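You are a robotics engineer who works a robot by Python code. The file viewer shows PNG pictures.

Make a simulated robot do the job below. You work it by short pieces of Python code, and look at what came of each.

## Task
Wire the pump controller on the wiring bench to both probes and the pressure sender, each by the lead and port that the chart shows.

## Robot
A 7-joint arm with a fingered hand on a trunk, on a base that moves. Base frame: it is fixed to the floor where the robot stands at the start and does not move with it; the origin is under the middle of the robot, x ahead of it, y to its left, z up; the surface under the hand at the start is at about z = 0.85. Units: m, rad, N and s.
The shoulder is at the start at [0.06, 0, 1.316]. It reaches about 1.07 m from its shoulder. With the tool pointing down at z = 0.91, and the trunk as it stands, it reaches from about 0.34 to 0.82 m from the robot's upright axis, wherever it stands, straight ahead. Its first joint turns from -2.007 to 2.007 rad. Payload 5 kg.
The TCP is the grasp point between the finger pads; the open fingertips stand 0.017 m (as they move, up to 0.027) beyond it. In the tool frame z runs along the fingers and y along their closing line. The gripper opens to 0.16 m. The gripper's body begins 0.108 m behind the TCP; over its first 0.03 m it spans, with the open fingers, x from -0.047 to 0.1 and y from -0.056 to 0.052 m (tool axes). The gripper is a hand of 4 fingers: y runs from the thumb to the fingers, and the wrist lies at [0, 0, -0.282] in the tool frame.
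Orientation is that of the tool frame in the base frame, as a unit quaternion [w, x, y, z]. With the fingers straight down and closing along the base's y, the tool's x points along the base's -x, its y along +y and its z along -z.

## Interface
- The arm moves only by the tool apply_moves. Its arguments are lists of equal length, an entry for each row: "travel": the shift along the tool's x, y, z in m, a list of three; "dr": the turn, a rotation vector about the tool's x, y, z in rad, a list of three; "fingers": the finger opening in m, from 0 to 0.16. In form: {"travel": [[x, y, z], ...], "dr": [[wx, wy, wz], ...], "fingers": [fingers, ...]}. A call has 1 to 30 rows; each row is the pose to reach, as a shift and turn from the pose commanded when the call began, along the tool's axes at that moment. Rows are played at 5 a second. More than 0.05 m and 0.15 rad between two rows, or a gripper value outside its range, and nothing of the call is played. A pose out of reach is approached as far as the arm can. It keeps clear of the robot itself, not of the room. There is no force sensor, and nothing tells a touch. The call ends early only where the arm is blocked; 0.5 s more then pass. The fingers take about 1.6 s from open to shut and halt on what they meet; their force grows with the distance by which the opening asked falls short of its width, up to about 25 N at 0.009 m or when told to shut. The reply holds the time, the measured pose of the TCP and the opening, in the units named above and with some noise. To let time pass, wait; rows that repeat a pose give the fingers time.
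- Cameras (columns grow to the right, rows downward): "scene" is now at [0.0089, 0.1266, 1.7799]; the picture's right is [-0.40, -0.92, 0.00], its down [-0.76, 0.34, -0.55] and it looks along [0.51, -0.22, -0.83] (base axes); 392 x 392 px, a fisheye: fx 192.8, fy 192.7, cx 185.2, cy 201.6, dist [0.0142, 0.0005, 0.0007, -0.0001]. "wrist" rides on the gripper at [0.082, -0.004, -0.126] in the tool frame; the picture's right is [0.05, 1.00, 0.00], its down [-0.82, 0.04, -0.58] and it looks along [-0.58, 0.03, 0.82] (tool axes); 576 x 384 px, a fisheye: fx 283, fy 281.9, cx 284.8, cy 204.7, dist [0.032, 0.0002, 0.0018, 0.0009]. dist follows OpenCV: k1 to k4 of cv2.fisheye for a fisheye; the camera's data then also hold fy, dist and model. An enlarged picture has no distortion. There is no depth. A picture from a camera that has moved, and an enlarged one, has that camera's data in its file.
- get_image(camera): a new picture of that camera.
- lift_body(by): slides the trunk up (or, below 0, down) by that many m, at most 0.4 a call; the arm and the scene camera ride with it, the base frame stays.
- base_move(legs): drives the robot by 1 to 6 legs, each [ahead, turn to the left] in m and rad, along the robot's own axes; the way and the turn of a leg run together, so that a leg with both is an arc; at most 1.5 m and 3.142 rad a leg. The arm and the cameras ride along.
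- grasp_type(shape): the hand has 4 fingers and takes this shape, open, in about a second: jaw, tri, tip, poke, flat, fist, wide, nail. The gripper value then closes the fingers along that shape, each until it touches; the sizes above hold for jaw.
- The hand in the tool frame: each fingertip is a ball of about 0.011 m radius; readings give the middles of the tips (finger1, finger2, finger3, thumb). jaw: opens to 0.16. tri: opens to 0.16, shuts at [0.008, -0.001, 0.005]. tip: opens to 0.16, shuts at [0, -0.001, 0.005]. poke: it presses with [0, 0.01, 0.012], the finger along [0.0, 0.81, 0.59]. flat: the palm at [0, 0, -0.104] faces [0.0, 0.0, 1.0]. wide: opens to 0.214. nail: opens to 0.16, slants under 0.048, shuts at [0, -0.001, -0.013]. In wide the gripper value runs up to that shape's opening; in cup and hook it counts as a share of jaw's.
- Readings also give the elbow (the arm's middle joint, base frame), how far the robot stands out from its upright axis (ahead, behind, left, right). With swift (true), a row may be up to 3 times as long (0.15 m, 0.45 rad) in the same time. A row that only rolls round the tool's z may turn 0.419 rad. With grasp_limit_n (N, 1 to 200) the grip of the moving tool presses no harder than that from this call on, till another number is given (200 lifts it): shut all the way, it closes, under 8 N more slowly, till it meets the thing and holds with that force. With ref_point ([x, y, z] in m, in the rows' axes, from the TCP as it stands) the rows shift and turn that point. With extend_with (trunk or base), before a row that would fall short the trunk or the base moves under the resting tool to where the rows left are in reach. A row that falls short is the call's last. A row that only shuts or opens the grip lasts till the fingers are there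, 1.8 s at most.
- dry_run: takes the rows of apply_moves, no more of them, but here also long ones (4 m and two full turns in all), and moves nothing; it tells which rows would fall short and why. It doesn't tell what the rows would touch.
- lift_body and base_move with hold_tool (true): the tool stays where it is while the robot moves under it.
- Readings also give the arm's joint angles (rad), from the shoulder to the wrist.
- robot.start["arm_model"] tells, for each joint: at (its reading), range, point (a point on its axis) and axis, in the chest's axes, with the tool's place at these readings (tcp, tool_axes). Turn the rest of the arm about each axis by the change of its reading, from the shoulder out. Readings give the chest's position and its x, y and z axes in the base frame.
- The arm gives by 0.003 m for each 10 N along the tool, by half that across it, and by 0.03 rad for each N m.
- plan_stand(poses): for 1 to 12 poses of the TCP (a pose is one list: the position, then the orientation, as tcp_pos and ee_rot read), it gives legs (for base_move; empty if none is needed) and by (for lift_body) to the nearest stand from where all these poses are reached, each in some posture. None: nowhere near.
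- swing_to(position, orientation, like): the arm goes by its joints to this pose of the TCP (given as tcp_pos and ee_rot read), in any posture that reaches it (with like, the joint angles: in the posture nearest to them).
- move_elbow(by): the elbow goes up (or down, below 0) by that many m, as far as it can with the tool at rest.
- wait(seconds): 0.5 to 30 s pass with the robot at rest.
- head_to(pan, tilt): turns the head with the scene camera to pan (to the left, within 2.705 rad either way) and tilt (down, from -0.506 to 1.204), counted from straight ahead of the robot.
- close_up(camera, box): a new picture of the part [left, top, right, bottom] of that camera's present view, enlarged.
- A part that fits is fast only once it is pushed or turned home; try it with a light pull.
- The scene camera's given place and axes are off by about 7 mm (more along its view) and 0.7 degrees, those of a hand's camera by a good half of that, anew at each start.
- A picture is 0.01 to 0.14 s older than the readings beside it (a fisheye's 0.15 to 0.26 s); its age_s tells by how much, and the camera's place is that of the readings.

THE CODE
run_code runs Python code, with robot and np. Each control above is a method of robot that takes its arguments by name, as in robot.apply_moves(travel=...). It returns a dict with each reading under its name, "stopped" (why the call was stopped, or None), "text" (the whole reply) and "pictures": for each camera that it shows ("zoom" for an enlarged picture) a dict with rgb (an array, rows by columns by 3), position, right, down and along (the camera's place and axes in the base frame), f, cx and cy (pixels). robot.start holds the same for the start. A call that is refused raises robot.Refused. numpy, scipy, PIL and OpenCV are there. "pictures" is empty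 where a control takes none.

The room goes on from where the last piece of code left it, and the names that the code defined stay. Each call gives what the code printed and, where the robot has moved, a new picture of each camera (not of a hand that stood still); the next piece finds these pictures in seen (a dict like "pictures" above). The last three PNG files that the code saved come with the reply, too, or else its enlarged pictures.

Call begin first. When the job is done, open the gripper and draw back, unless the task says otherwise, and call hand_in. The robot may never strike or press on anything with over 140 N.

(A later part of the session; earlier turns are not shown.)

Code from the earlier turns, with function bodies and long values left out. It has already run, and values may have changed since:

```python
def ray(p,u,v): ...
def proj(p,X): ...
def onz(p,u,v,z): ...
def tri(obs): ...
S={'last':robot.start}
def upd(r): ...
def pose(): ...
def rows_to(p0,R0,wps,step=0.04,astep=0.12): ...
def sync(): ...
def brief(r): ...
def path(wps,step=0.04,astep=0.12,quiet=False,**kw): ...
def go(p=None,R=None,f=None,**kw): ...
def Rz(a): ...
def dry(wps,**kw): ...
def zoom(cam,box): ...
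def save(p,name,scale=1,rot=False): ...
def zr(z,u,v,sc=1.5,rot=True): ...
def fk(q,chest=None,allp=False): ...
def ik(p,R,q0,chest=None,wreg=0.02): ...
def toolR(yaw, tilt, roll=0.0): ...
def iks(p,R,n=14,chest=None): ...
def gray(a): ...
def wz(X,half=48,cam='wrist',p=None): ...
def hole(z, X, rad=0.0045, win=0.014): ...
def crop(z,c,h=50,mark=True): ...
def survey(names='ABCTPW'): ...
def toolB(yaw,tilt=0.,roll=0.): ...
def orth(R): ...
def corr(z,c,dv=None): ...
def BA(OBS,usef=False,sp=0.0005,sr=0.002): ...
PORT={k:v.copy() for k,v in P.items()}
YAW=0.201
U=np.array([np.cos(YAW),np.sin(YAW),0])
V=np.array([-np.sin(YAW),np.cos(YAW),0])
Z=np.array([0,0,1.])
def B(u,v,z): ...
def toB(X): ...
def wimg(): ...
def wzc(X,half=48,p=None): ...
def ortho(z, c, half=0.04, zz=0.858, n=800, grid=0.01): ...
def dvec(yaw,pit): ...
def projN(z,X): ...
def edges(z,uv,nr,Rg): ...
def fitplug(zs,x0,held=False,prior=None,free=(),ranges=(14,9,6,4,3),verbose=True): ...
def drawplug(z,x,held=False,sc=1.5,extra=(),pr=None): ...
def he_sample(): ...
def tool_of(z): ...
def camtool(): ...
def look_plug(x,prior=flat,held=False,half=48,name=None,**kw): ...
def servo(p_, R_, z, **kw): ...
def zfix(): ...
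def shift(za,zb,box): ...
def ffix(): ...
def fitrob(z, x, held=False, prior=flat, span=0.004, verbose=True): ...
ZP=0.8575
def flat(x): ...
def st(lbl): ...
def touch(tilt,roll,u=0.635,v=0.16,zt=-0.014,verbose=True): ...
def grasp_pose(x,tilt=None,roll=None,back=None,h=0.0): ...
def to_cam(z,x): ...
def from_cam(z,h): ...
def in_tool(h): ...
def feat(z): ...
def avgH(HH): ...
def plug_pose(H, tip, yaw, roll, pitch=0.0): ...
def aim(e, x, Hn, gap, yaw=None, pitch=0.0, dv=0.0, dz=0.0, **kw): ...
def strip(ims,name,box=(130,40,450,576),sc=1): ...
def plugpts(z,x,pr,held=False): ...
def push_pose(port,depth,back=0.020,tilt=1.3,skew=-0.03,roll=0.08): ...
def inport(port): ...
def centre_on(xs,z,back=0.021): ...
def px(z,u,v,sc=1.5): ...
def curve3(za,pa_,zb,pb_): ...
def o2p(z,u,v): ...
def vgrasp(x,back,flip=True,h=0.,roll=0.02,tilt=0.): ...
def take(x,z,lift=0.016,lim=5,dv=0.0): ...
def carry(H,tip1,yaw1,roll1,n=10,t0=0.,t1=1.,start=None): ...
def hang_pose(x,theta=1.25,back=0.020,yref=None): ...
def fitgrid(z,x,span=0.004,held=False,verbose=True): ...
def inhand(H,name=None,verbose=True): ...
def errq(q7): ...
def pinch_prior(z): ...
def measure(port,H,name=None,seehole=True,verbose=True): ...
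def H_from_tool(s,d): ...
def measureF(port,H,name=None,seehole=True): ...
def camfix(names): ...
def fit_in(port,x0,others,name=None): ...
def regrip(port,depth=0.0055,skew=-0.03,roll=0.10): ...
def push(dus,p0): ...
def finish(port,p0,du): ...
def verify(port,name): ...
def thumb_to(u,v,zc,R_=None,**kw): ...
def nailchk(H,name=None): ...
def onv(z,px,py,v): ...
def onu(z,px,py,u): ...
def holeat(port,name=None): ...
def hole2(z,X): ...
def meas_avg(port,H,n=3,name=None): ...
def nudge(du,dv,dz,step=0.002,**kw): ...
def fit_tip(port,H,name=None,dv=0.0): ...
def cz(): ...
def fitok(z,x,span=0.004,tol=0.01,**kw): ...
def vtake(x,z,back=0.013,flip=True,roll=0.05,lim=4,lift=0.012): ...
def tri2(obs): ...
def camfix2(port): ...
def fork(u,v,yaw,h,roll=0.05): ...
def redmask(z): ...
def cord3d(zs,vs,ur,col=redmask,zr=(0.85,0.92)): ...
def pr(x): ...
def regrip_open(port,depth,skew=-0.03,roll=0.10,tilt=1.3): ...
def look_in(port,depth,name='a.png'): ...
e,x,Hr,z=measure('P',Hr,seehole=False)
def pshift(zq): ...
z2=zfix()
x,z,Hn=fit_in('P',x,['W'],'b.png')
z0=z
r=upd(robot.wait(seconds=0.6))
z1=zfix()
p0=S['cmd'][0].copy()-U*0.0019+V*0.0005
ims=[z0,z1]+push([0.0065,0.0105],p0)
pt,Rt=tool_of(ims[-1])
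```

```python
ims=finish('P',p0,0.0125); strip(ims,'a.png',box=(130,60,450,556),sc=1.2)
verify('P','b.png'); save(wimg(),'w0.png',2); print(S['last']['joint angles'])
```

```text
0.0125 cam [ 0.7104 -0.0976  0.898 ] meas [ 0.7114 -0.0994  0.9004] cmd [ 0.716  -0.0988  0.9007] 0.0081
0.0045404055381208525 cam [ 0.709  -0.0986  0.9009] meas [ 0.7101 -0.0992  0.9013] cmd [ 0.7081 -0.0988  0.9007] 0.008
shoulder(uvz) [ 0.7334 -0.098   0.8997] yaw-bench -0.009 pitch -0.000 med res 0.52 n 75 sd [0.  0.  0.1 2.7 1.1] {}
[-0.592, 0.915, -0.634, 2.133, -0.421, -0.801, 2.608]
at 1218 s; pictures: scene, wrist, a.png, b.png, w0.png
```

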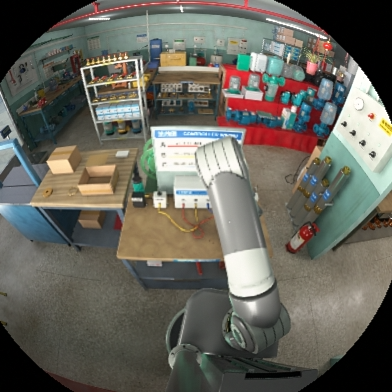

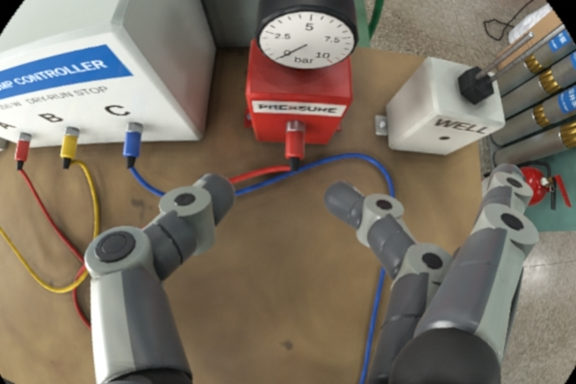

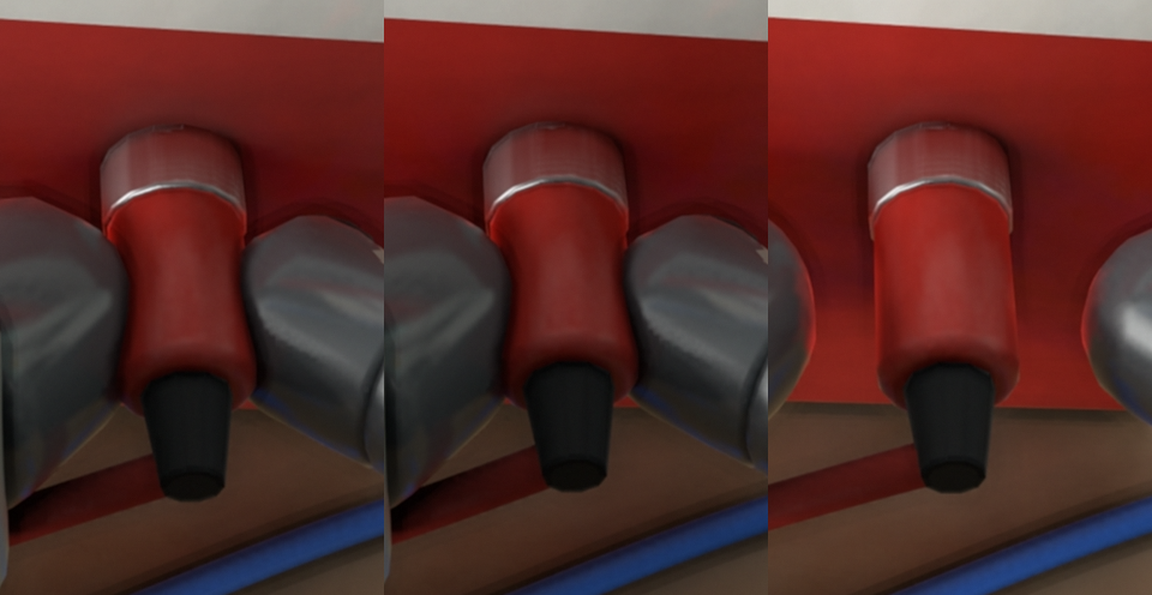

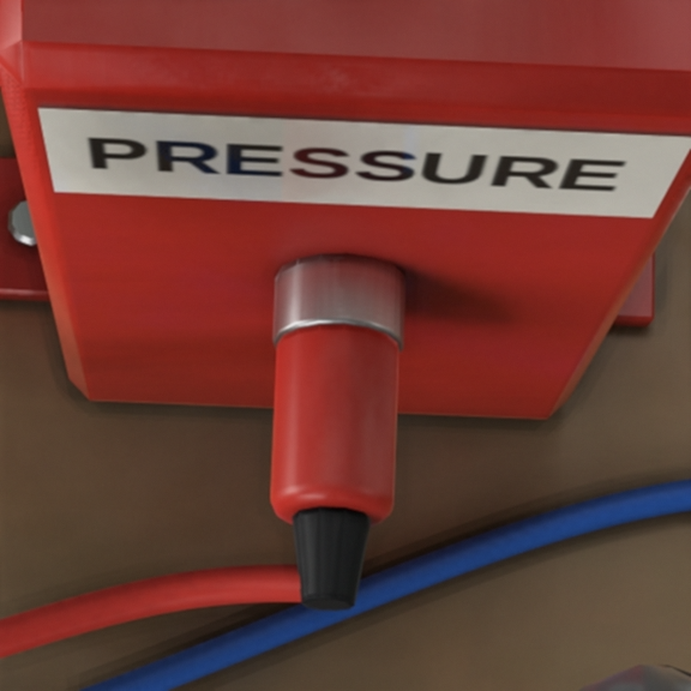

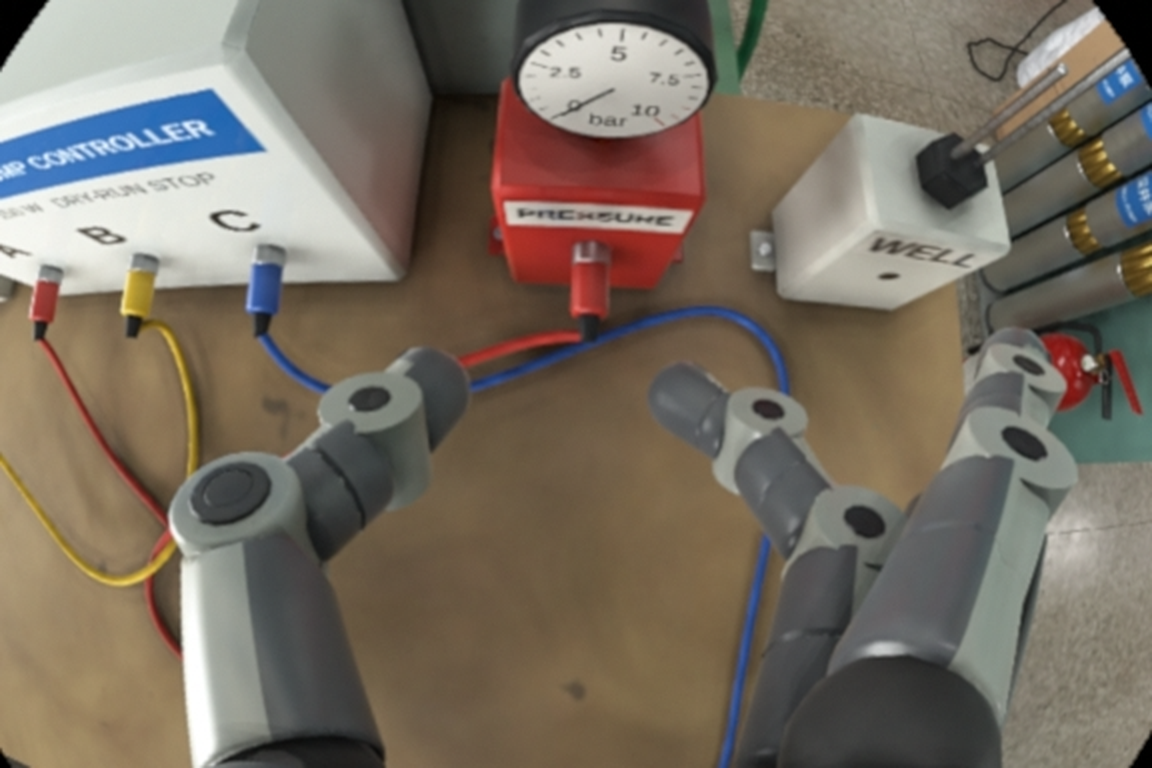

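```python
wp=[(B(0.60,-0.12,0.98),toolR(YAW,0.5,0.0)),(B(0.52,-0.19,0.96),toolR(YAW+0.3,0.25,0.0))]
t=dry(wp); print(t); assert 'every row' in t
path(wp,step=0.03); r=upd(robot.grasp_type(shape='nail')); S['f']=0.16; upd(robot.wait(seconds=0.6))
z=wimg(); save(z,'w0.png',2); save(ortho(z,[0.55,-0.19],0.15,0.855,900,0.02),'o.png'); print(S['last']['joint angles'])
```

```text
every row is in reach
fingertips at the last pose, as now bent (base frame): [[0.63, -0.179, 0.981], [0.566, -0.113, 0.954], [0.579, -0.208, 0.967], [0.531, -0.049, 0.955]]
t 1219.5 pos [ 0.5475 -0.0811  0.9608] err(mm) [0.  1.3 0.8] rot err [-0.002  0.003 -0.002] w 0.0481 stopped None
[-0.211, 0.7, -0.541, 2.135, -1.721, -0.602, 3.012]
at 1221 s; pictures: scene, wrist, w0.png, o.png
```

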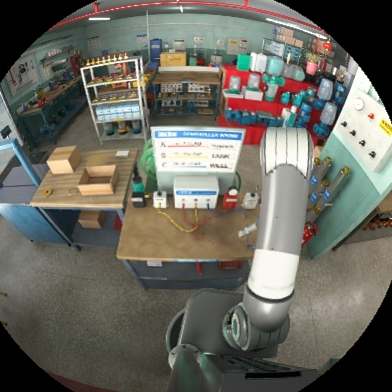

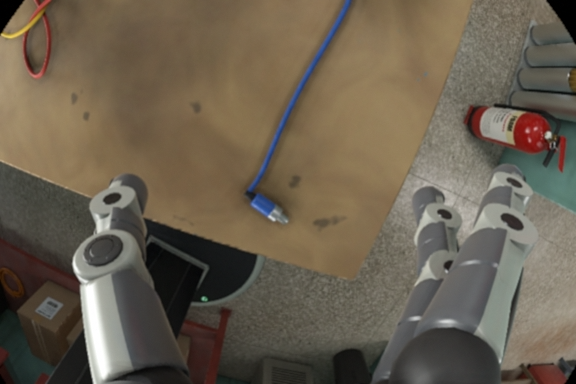

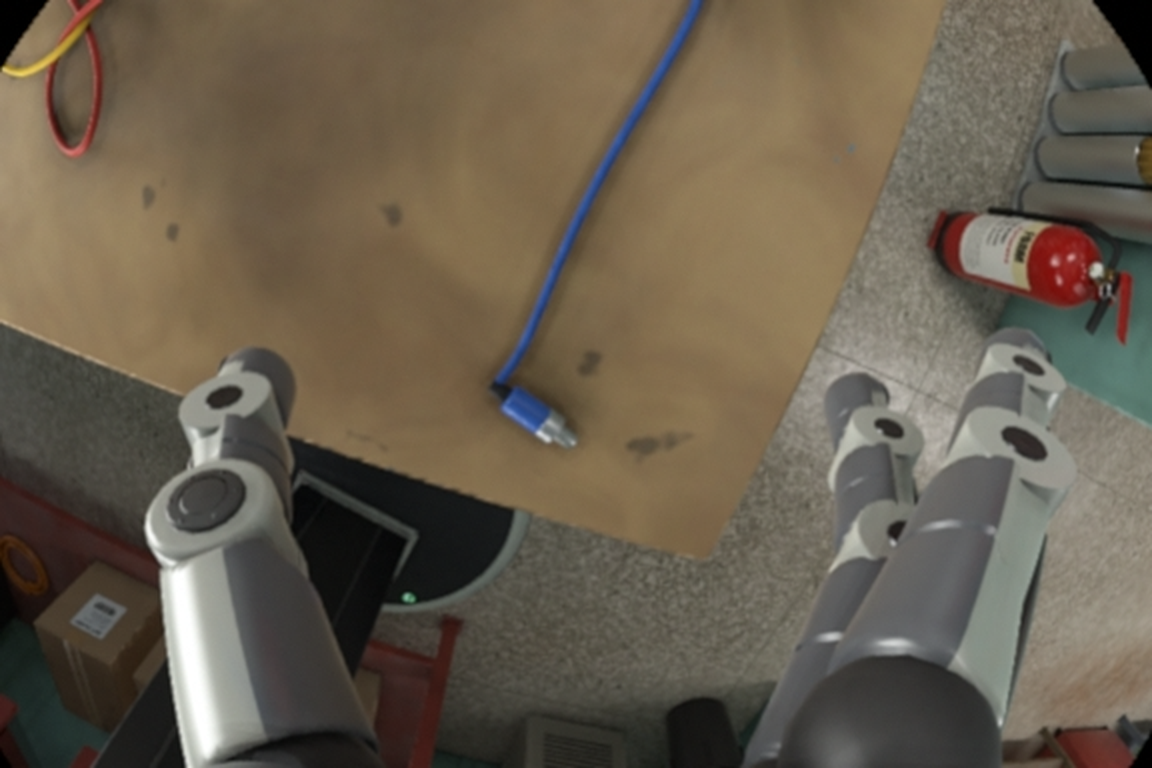

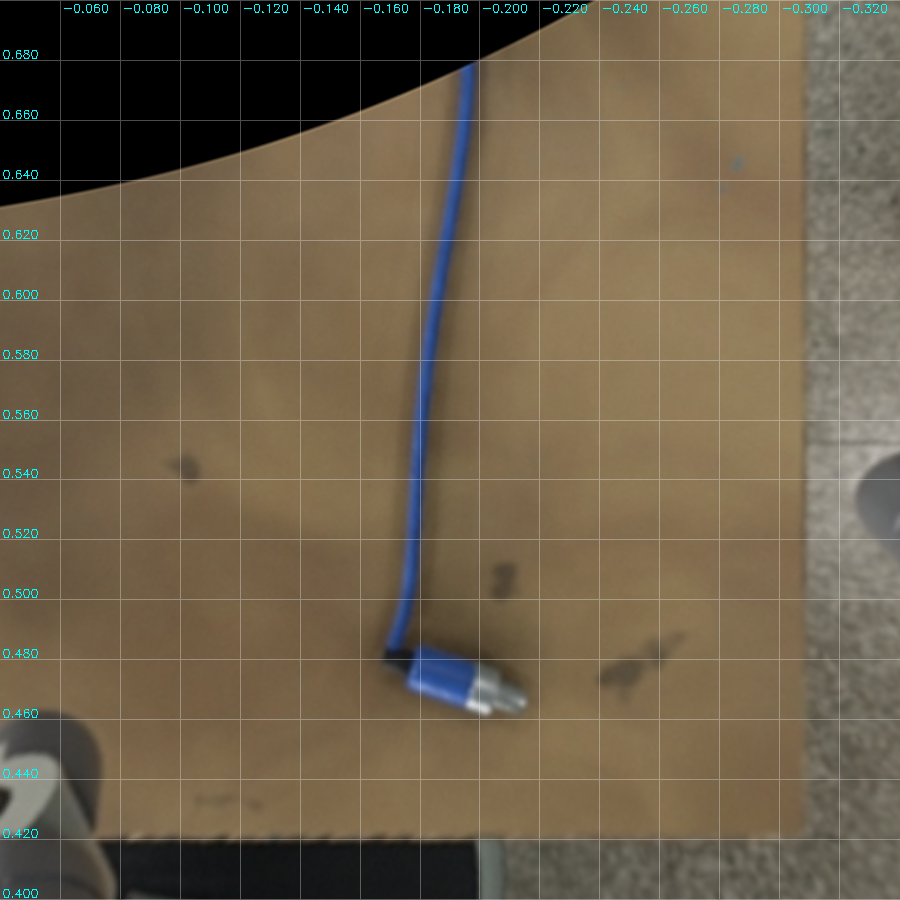

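```python
xb=np.r_[B(0.469,-0.205,ZP),YAW-1.88,0]
z=feat(wzc(xb[:3],half=40)); xb=fitok(z,xb,span=0.005)
def vg(x,h,dy=-0.10,back=0.012):
    c=x[:3]-dvec(x[3],0)*back
    return vgrasp(np.r_[c,x[3]+dy,0],0.0,True,h=h,roll=0.05)
p_,R_=vg(xb,0.05)
Rh=toolR(YAW,0.6,0.05)
t=dry([(p_,R_),(p_-Z*0.05,R_),(p_,R_),(B(0.43,-0.17,0.90),toolR(YAW+0.5,0.1,0.05)),(B(0.375,-0.15,0.88),toolR(YAW+0.1,0.3,0.05)),(B(0.375,-0.14,0.78),Rh)]); print(t)
```

```text
shoulder(uvz) [ 0.4695 -0.2046  0.8572] yaw-bench -1.896 pitch -0.000 med res 0.52 n 86 sd [0.  0.  0.  2.4 0.5] {}
every row is in reach
fingertips at the last pose, as now bent (base frame): [[0.437, -0.179, 0.815], [0.417, -0.151, 0.78], [0.388, -0.192, 0.782], [0.379, 0.029, 0.772]]
at 1221 s; pictures: scene, wrist, 1820_zoom.png
```

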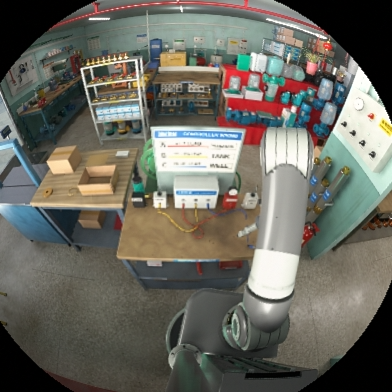

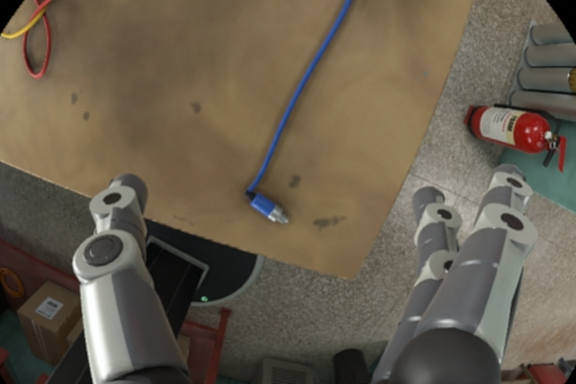

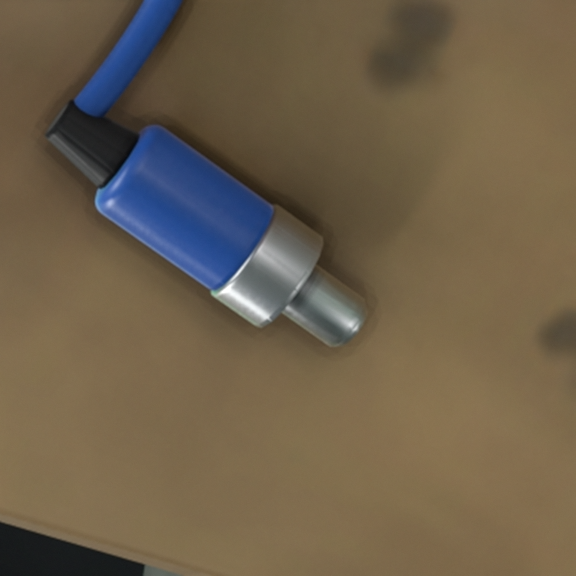

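```python
path([(p_+Z*0.03,R_,0.023),(p_,R_,0.023)],step=0.02,astep=0.1); r=upd(robot.wait(seconds=1.0)); print(r['joint angles'],r['width'])
z=feat(wzc(xb[:3],half=60)); xb=fitok(z,xb)
p_,R_=vg(xb,0.012); servo(p_,R_,z,step=0.012,quiet=True); r=upd(robot.wait(seconds=0.5))
z=feat(zfix()); xb=fitok(z,xb,span=0.002); save(drawplug(z,xb,False),'a.png'); save(wimg(),'w0.png',2)
pt,Rt=tool_of(z); print([np.round(toB(pt+Rt@np.array(ft)),4) for ft in r['fingertips']])
```

```text
t 1223.6 pos [ 0.5033 -0.0944  0.8997] err(mm) [ 0.3  0.5 -0.5] rot err [ 0.003  0.001 -0.004] w 0.0282 stopped None
[-0.255, 0.838, -0.524, 2.11, -1.936, -0.497, 2.365] 0.0229
shoulder(uvz) [ 0.4687 -0.2042  0.8572] yaw-bench -1.898 pitch 0.000 med res 0.29 n 83 sd [0.  0.  0.  1.9 0.5] {}
shoulder(uvz) [ 0.4685 -0.2041  0.8572] yaw-bench -1.893 pitch 0.000 med res 0.46 n 79 sd [0.  0.  0.  2.  0.5] {}
[array([ 0.5994, -0.2182,  0.8833]), array([ 0.4936, -0.2012,  0.8759]), array([ 0.5705, -0.2703,  0.8787]), array([ 0.4518, -0.1828,  0.8746])]
at 1226 s; pictures: scene, wrist, a.png, w0.png
```

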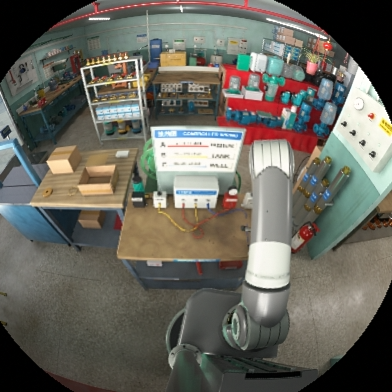

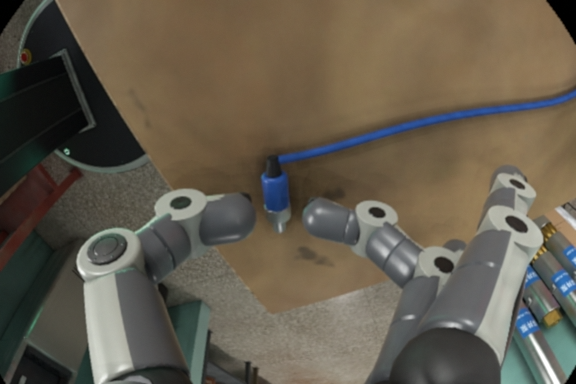

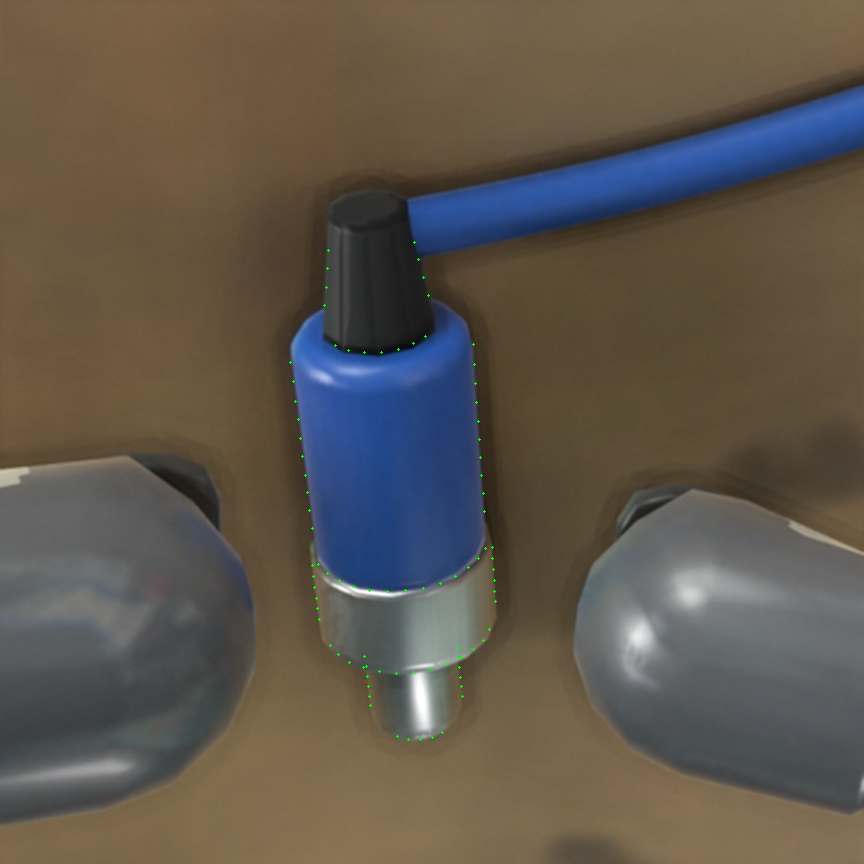

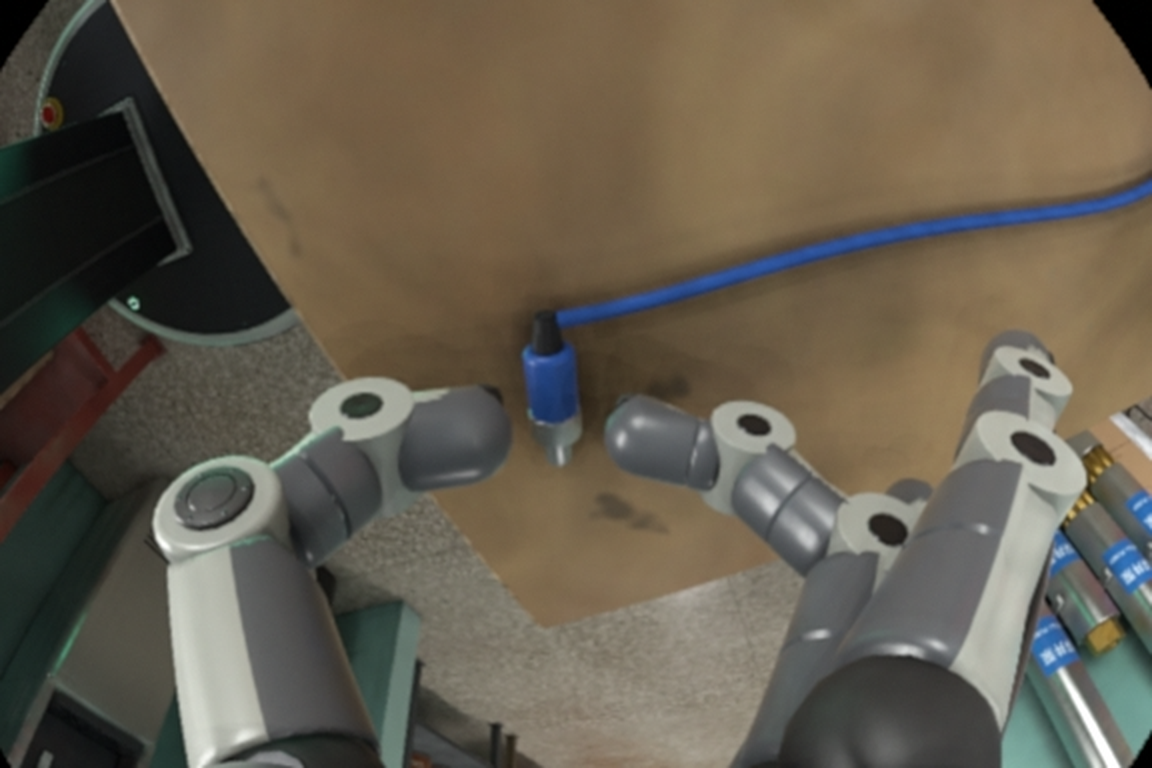

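```python
sc=robot.get_image(camera='scene')['pictures']['scene']; w=wimg()
save(sc,'s.png',2); save(w,'w.png',1.5); z=feat(zfix()); save(drawplug(z,xb,False),'z.png')
```

```text
at 1226 s; pictures: s.png, w.png, z.png
```

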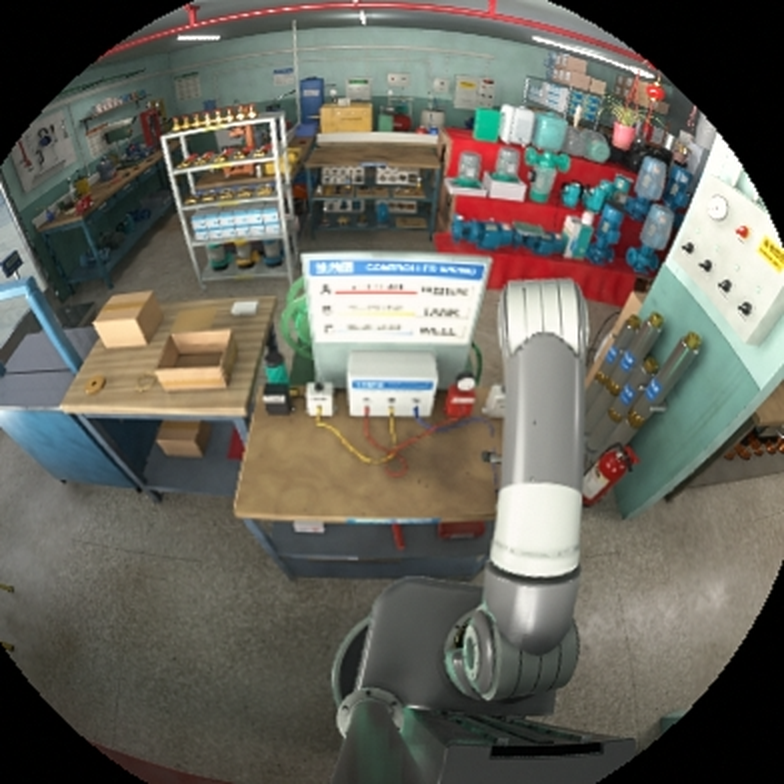

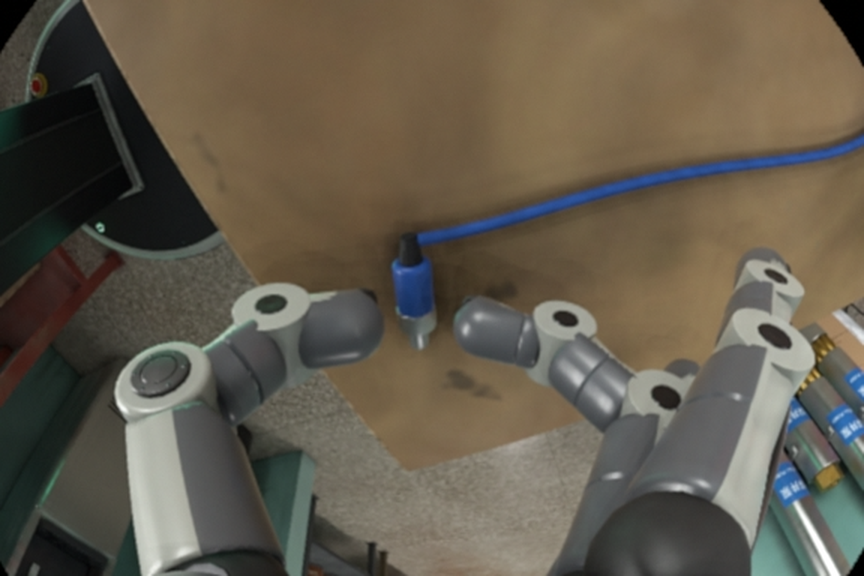

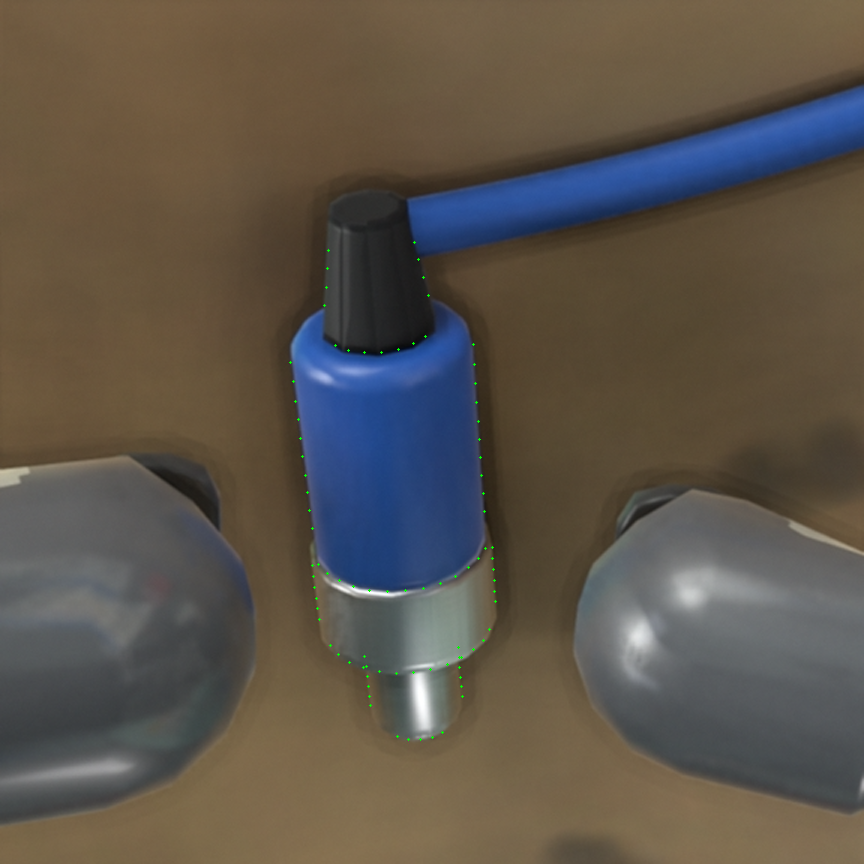

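```python
xb=fitok(z,xb,span=0.002)
p_,R_=vg(xb,0.0); servo(p_,R_,z,step=0.004); r=upd(robot.wait(seconds=0.5)); z0=zfix()
pt,Rt=tool_of(z0); print([np.round(toB(pt+Rt@np.array(ft)),4) for ft in r['fingertips']])
r=go(f=0.0,grasp_limit_n=4,quiet=True); r=upd(robot.wait(seconds=0.8)); print(r['width'],r['fingertips']); z1=feat(zfix())
x1=fitrob(z1,xb,held=True,prior=flat,span=0.003); H=to_cam(z1,x1)
go(S['cmd'][0]+Z*0.012,step=0.006,quiet=True); r=upd(robot.wait(seconds=0.6)); print(r['width']); z2=feat(zfix())
strip([z0,z1,z2],'a.png',box=(60,0,516,576))
```

```text
shoulder(uvz) [ 0.4685 -0.2041  0.8572] yaw-bench -1.893 pitch 0.000 med res 0.47 n 78 sd [0.  0.  0.  2.  0.5] {}
t 1227.6 pos [ 0.5022 -0.095   0.8499] err(mm) [ 0.  -0.2 -1.2] rot err [0.003 0.004 0.003] w 0.0229 stopped None
[array([ 0.5989, -0.2165,  0.8702]), array([ 0.4928, -0.2007,  0.863 ]), array([ 0.5735, -0.2704,  0.8698]), array([ 0.4508, -0.1827,  0.8618])]
0.0073 [[0.0303, 0.1072, -0.0018], [-0.0005, 0.0138, -0.0115], [-0.0296, 0.1064, -0.0025], [0.0, -0.0182, -0.0139]]
shoulder(uvz) [ 0.4678 -0.2038  0.8575] yaw-bench -1.957 pitch 0.000 med res 0.64 n 41 sd [0.1 0.  0.  2.6 0.5] {}
0.0073
at 1232 s; pictures: scene, wrist, a.png
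```

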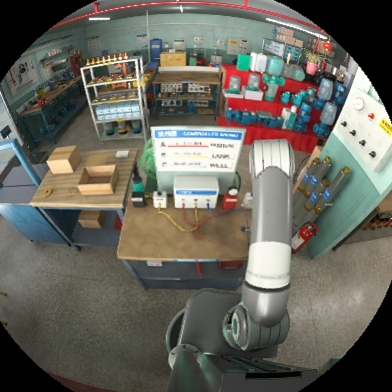

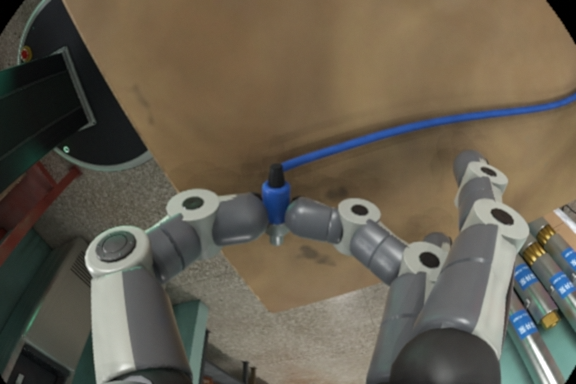

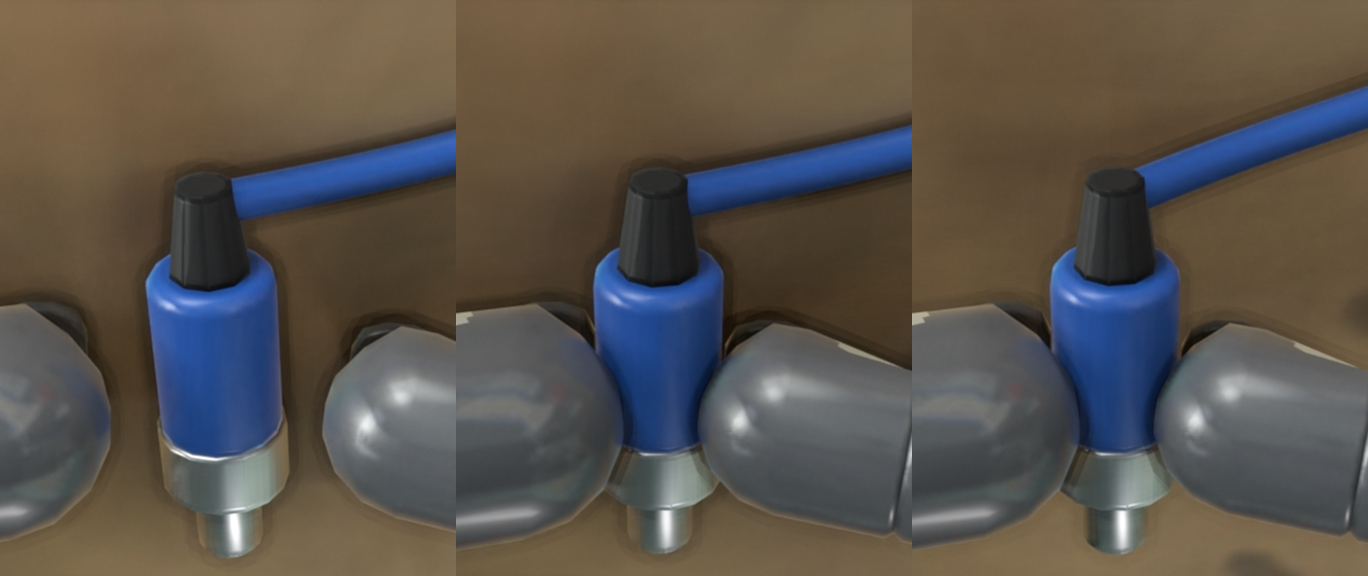

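```python
go(S['cmd'][0]+Z*0.03,step=0.008,quiet=True); r=upd(robot.wait(seconds=0.6)); print(r['width']); z2=feat(zfix()); save(z2,'a.png',0.7)
W1=[(B(0.43,-0.17,0.90),toolR(YAW+0.5,0.1,0.05)), (B(0.375,-0.15,0.88),toolR(YAW+0.1,0.3,0.05)), (B(0.372,-0.14,0.78),toolR(YAW-0.1,0.6,0.05))]
print(dry(W1))
for p_,R_ in W1:
    print([np.round(toB(p_+R_@np.array(ft)),3) for ft in r['fingertips']])
```

```text
0.0073
every row is in reach
fingertips at the last pose, as now bent (base frame): [[0.428, -0.165, 0.803], [0.387, -0.076, 0.791], [0.378, -0.172, 0.769], [0.383, -0.046, 0.791]]
[array([ 0.506, -0.249,  0.909]), array([ 0.435, -0.182,  0.912]), array([ 0.454, -0.277,  0.903]), array([ 0.42 , -0.154,  0.913])]
[array([ 0.413, -0.252,  0.895]), array([ 0.372, -0.164,  0.892]), array([ 0.357, -0.258,  0.877]), array([ 0.369, -0.132,  0.892])]
[array([ 0.385, -0.247,  0.803]), array([ 0.364, -0.153,  0.79 ]), array([ 0.336, -0.243,  0.769]), array([ 0.366, -0.121,  0.791])]
at 1233 s; pictures: scene, wrist, a.png
```

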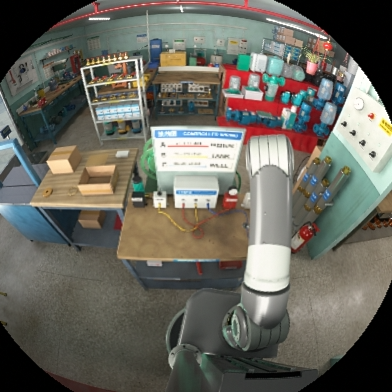

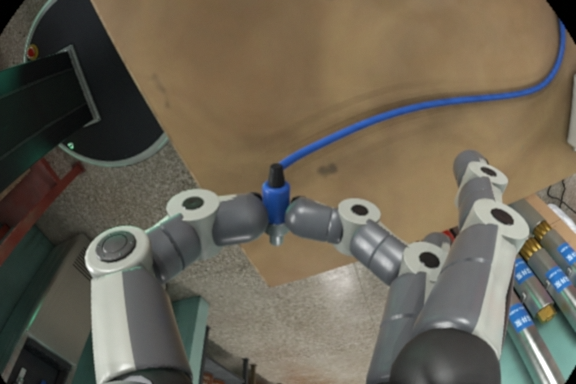

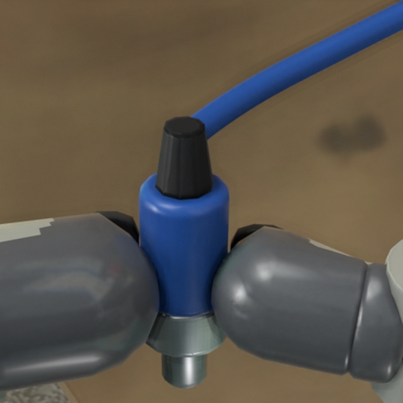

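```python
W1=[(B(0.43,-0.17,0.90),toolR(YAW+0.5,0.1,0.05)), (B(0.378,-0.15,0.885),toolR(YAW+0.05,0.3,0.05)), (B(0.372,-0.145,0.868),toolR(YAW-0.1,0.36,0.05))]
print(dry(W1))
r=path(W1,step=0.012,astep=0.07); r=upd(robot.wait(seconds=0.5)); print(r['width'],r['joint angles']); save(zfix(),'a.png',0.7)
```

```text
would fall short: row 3 (row 3: joint 4 at its end (1 is at the shoulder); short by 0.013 m and 0.122 rad; the last pose is in reach with the trunk moved by 0.05 m; with extend_with the robot looks for a place from which the rows are in reach)
fingertips at the last pose, as now bent (base frame): [[0.432, -0.17, 0.885], [0.391, -0.081, 0.88], [0.376, -0.177, 0.864], [0.387, -0.05, 0.88]]
t 1237.3 pos [ 0.3994 -0.0696  0.8794] err(mm) [ 5.9 -1.8 11.4] rot err [-0.008  0.041  0.102] w 0.0074 stopped None
0.0074 [-0.157, 0.841, -0.403, 2.562, -0.387, -0.744, 2.021]
at 1238 s; pictures: scene, wrist, a.png
```

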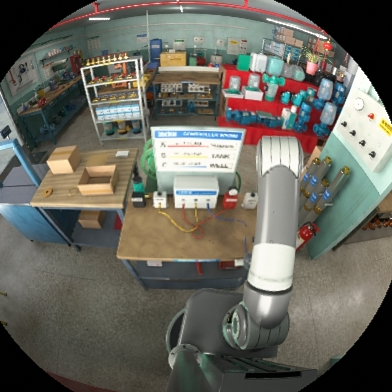

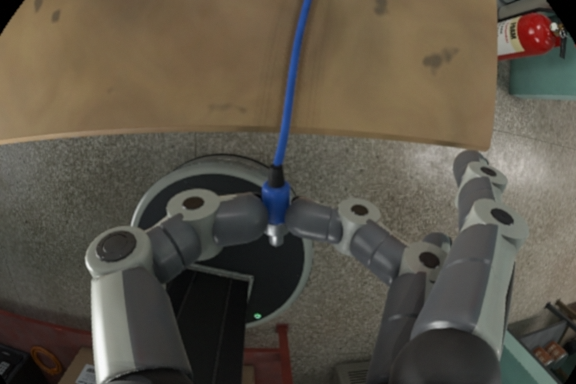

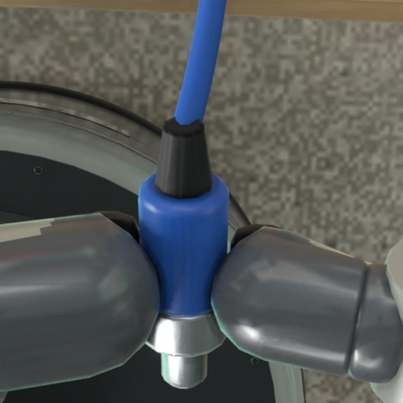

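```python
print(robot.dry_run(travel=[[0,0,0]],dr=[[0,0,0]],fingers=[0.0])['text'])
p_,R_=pose(); print([np.round(p_+R_@np.array(ft),3) for ft in S['last']['fingertips']]); print([np.round(toB(p_+R_@np.array(ft)),3) for ft in S['last']['fingertips']], toB(p_))
print(S['last']['text'])
```

```text
every row is in reach
fingertips at the last pose, as now bent (base frame): [[0.449, -0.168, 0.894], [0.399, -0.083, 0.891], [0.393, -0.18, 0.876], [0.392, -0.053, 0.891]]
[array([ 0.448, -0.167,  0.895]), array([ 0.398, -0.083,  0.891]), array([ 0.393, -0.179,  0.877]), array([ 0.391, -0.052,  0.892])]
[array([ 0.405, -0.253,  0.895]), array([ 0.373, -0.161,  0.891]), array([ 0.349, -0.254,  0.877]), array([ 0.373, -0.129,  0.892])] [ 0.3772 -0.1478  0.8798]
time_s: 1237.8
tcp_pos: [0.3991, -0.0695, 0.8798]
ee_rot: [0.009, 0.981, 0.105, 0.16]
width: 0.0074
shape: nail
fingertips: [[0.0296, 0.106, -0.0008], [-0.0005, 0.0138, -0.0115], [-0.03, 0.1056, -0.0007], [0.0, -0.0182, -0.0139]]
joint angles: [-0.157, 0.841, -0.403, 2.562, -0.387, -0.744, 2.021]
elbow: [0.3723, 0.0349, 1.5208]
trunk travel left (down, up): [-0.899, 0.091]
robot x, y, heading: [0.0049, -0.0009, -0.002]
stands out: [0.464, 0.302, 0.345, 0.345]
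chest position: [-0.0005, 0.0003, 1.29]
chest axes: [[1.0, 0.0, -0.0001], [0.0, 1.0, -0.0001], [0.0001, 0.0001, 1.0]]
head pan, tilt: [0.199, 0.901]
at 1238 s; pictures: scene, wrist
```

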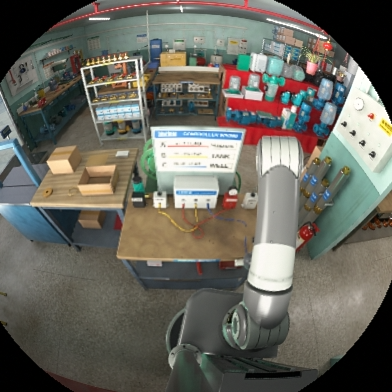

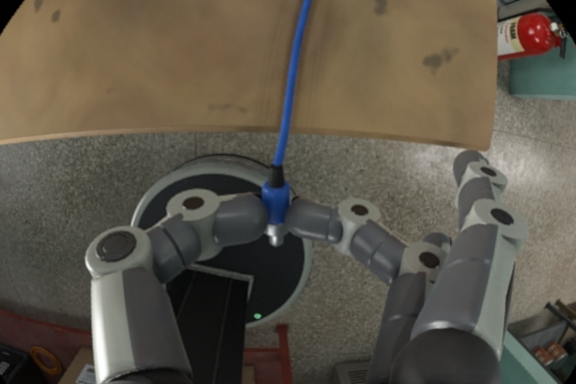

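```python
sync()
W2=[(B(0.370,-0.15,0.858),toolR(YAW-0.10,0.24,0.05)),(B(0.370,-0.147,0.82),toolR(YAW-0.12,0.36,0.05)),(B(0.374,-0.143,0.78),toolR(YAW-0.12,0.55,0.05))]
print(dry(W2))
for p_,R_ in W2: print([np.round(toB(p_+R_@np.array(ft)),3) for ft in S['last']['fingertips']], 'cam',np.round(toB(p_+R_@np.array([0.1,0,-0.108])),3))
```

```text
every row is in reach
fingertips at the last pose, as now bent (base frame): [[0.429, -0.169, 0.801], [0.391, -0.079, 0.79], [0.378, -0.175, 0.769], [0.387, -0.048, 0.79]]
[array([ 0.388, -0.258,  0.871]), array([ 0.365, -0.163,  0.87 ]), array([ 0.33 , -0.252,  0.857]), array([ 0.369, -0.131,  0.871])] cam [ 0.442 -0.151  0.987]
[array([ 0.385, -0.255,  0.836]), array([ 0.364, -0.16 ,  0.831]), array([ 0.329, -0.249,  0.815]), array([ 0.367, -0.128,  0.832])] cam [ 0.426 -0.147  0.956]
[array([ 0.386, -0.25 ,  0.801]), array([ 0.366, -0.155,  0.79 ]), array([ 0.336, -0.245,  0.77 ]), array([ 0.369, -0.123,  0.791])] cam [ 0.403 -0.139  0.924]
at 1238 s; pictures: scene, wrist
```

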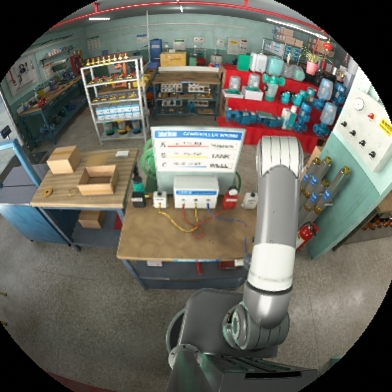

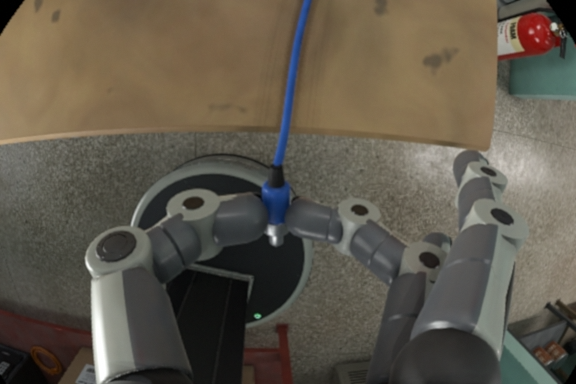

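```python
r=path(W2,step=0.01,astep=0.06); r=upd(robot.wait(seconds=0.5)); print(r['width'],r['joint angles']); save(zfix(),'a.png',0.7)
sc=zoom('scene',(150,180,290,280)); save(sc,'s.png')
```

```text
t 1240.8 pos [ 0.3958 -0.0676  0.7781] err(mm) [ 0.8 -2.1 -1.9] rot err [ 0.004  0.002 -0.007] w 0.0074 stopped None
0.0074 [-0.063, 1.306, -0.248, 2.459, 0.18, -1.407, 2.091]
at 1241 s; pictures: scene, wrist, a.png, s.png
```

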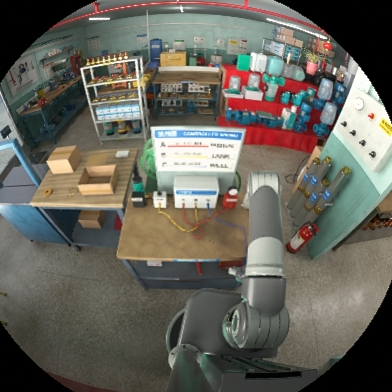

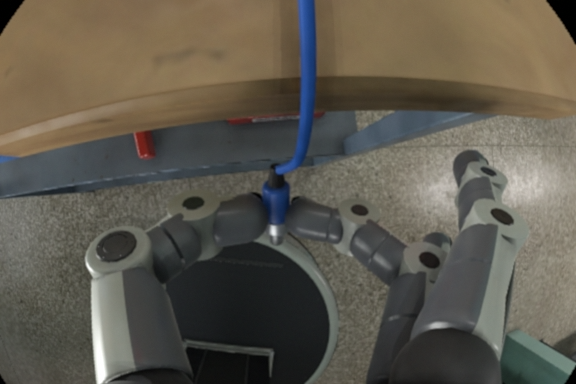

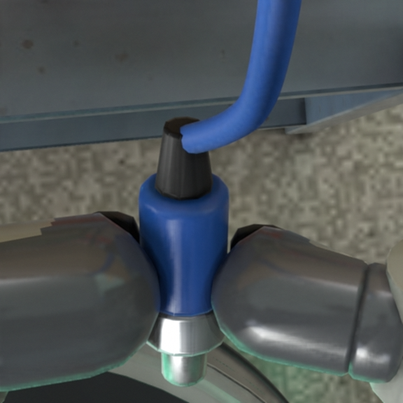

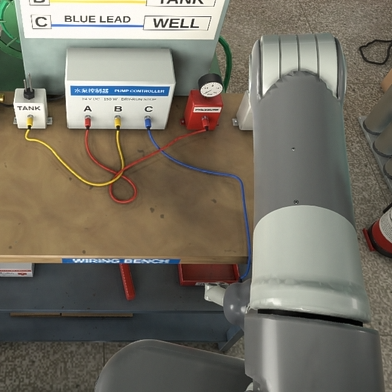

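```python
r=go(f=0.05,grasp_limit_n=200,quiet=True); r=upd(robot.wait(seconds=1.5)); wa=wimg(); za=zfix()
W3=[(B(0.352,-0.145,0.785),toolR(YAW-0.12,0.5,0.05))]
print(dry(W3)); save(za,'a.png',0.7)
```

```text
every row is in reach
fingertips at the last pose, as now bent (base frame): [[0.404, -0.193, 0.817], [0.373, -0.107, 0.795], [0.351, -0.2, 0.789], [0.366, -0.035, 0.793]]
at 1247 s; pictures: scene, wrist, a.png
```

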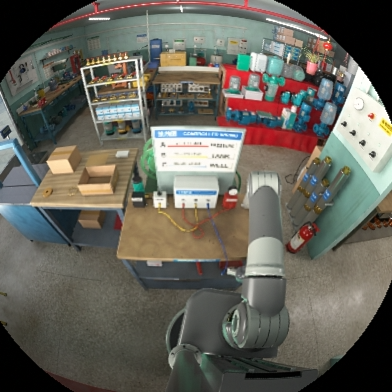

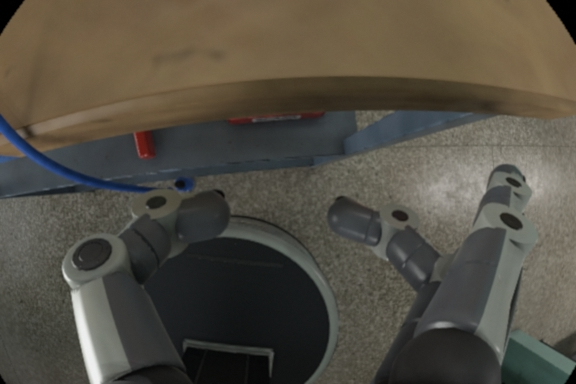

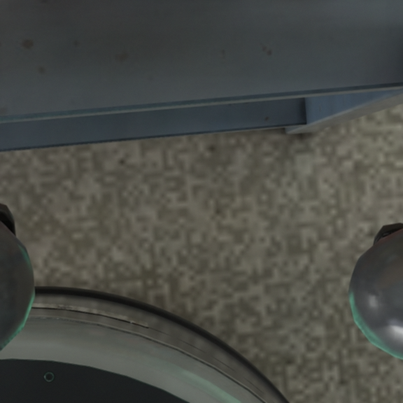

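```python
r=path(W3,step=0.01,astep=0.06); r=upd(robot.wait(seconds=1.0)); wb=wimg(); save(wb,'w.png',1.5)
sc=zoom('scene',(170,190,270,300)); save(sc,'s.png',2)
```

```text
t 1251.5 pos [ 0.3739 -0.0726  0.784 ] err(mm) [ 0.  -0.8 -1. ] rot err [-0.001  0.004 -0.003] w 0.0496 stopped None
at 1255 s; pictures: scene, wrist, w.png, s.png
```

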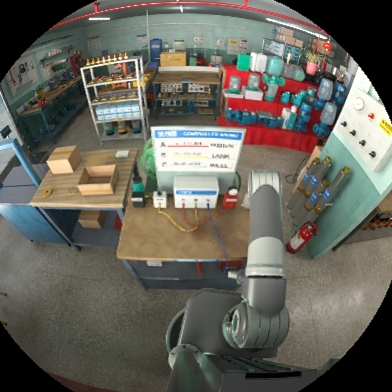

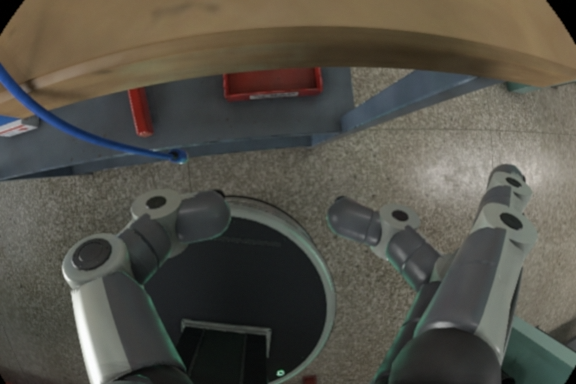

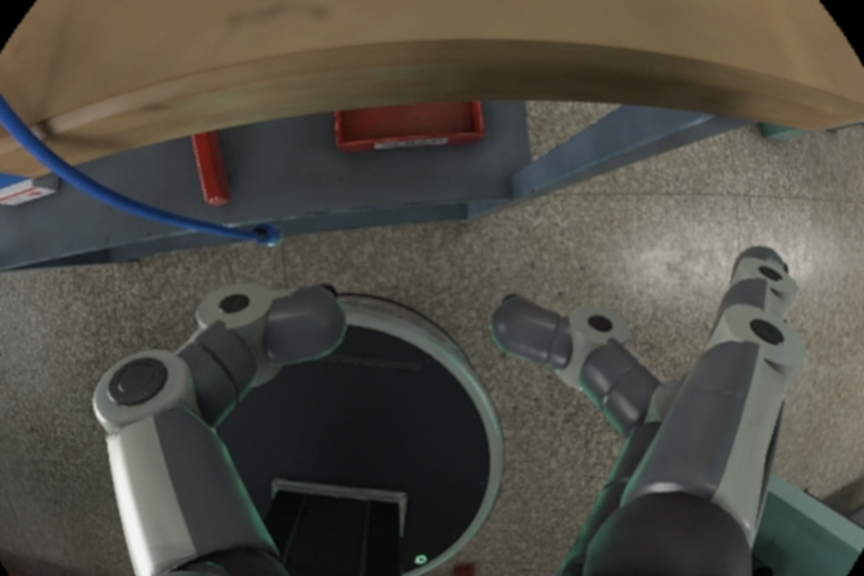

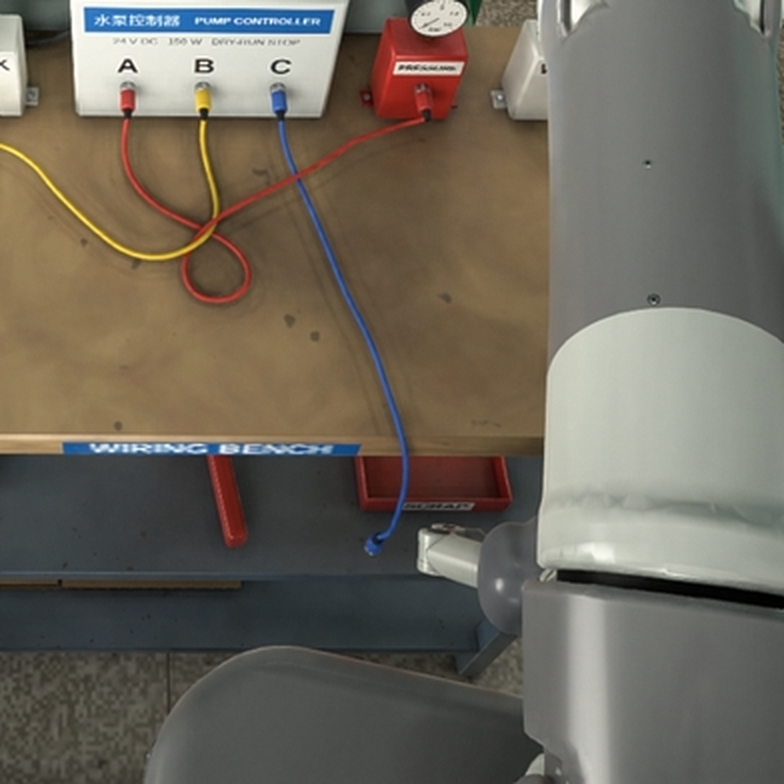

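```python
print(sc['rgb'].shape)
X,res=tri([(wb,180,157),(wa,186,184),(sc,373/2,545/2)]); print(toB(X),res)
zz=wzc(X,half=30); save(zz,'a.png')
print(S['last']['joint angles'])
```

```text
(392, 392, 3)
[ 0.3927 -0.0512  0.6383] [array([ 2.5, -0.3]), array([-0.9,  2.3]), array([-0.9, -1.4])]
[-0.063, 1.288, -0.265, 2.499, 0.147, -1.37, 2.077]
at 1256 s; pictures: a.png
```

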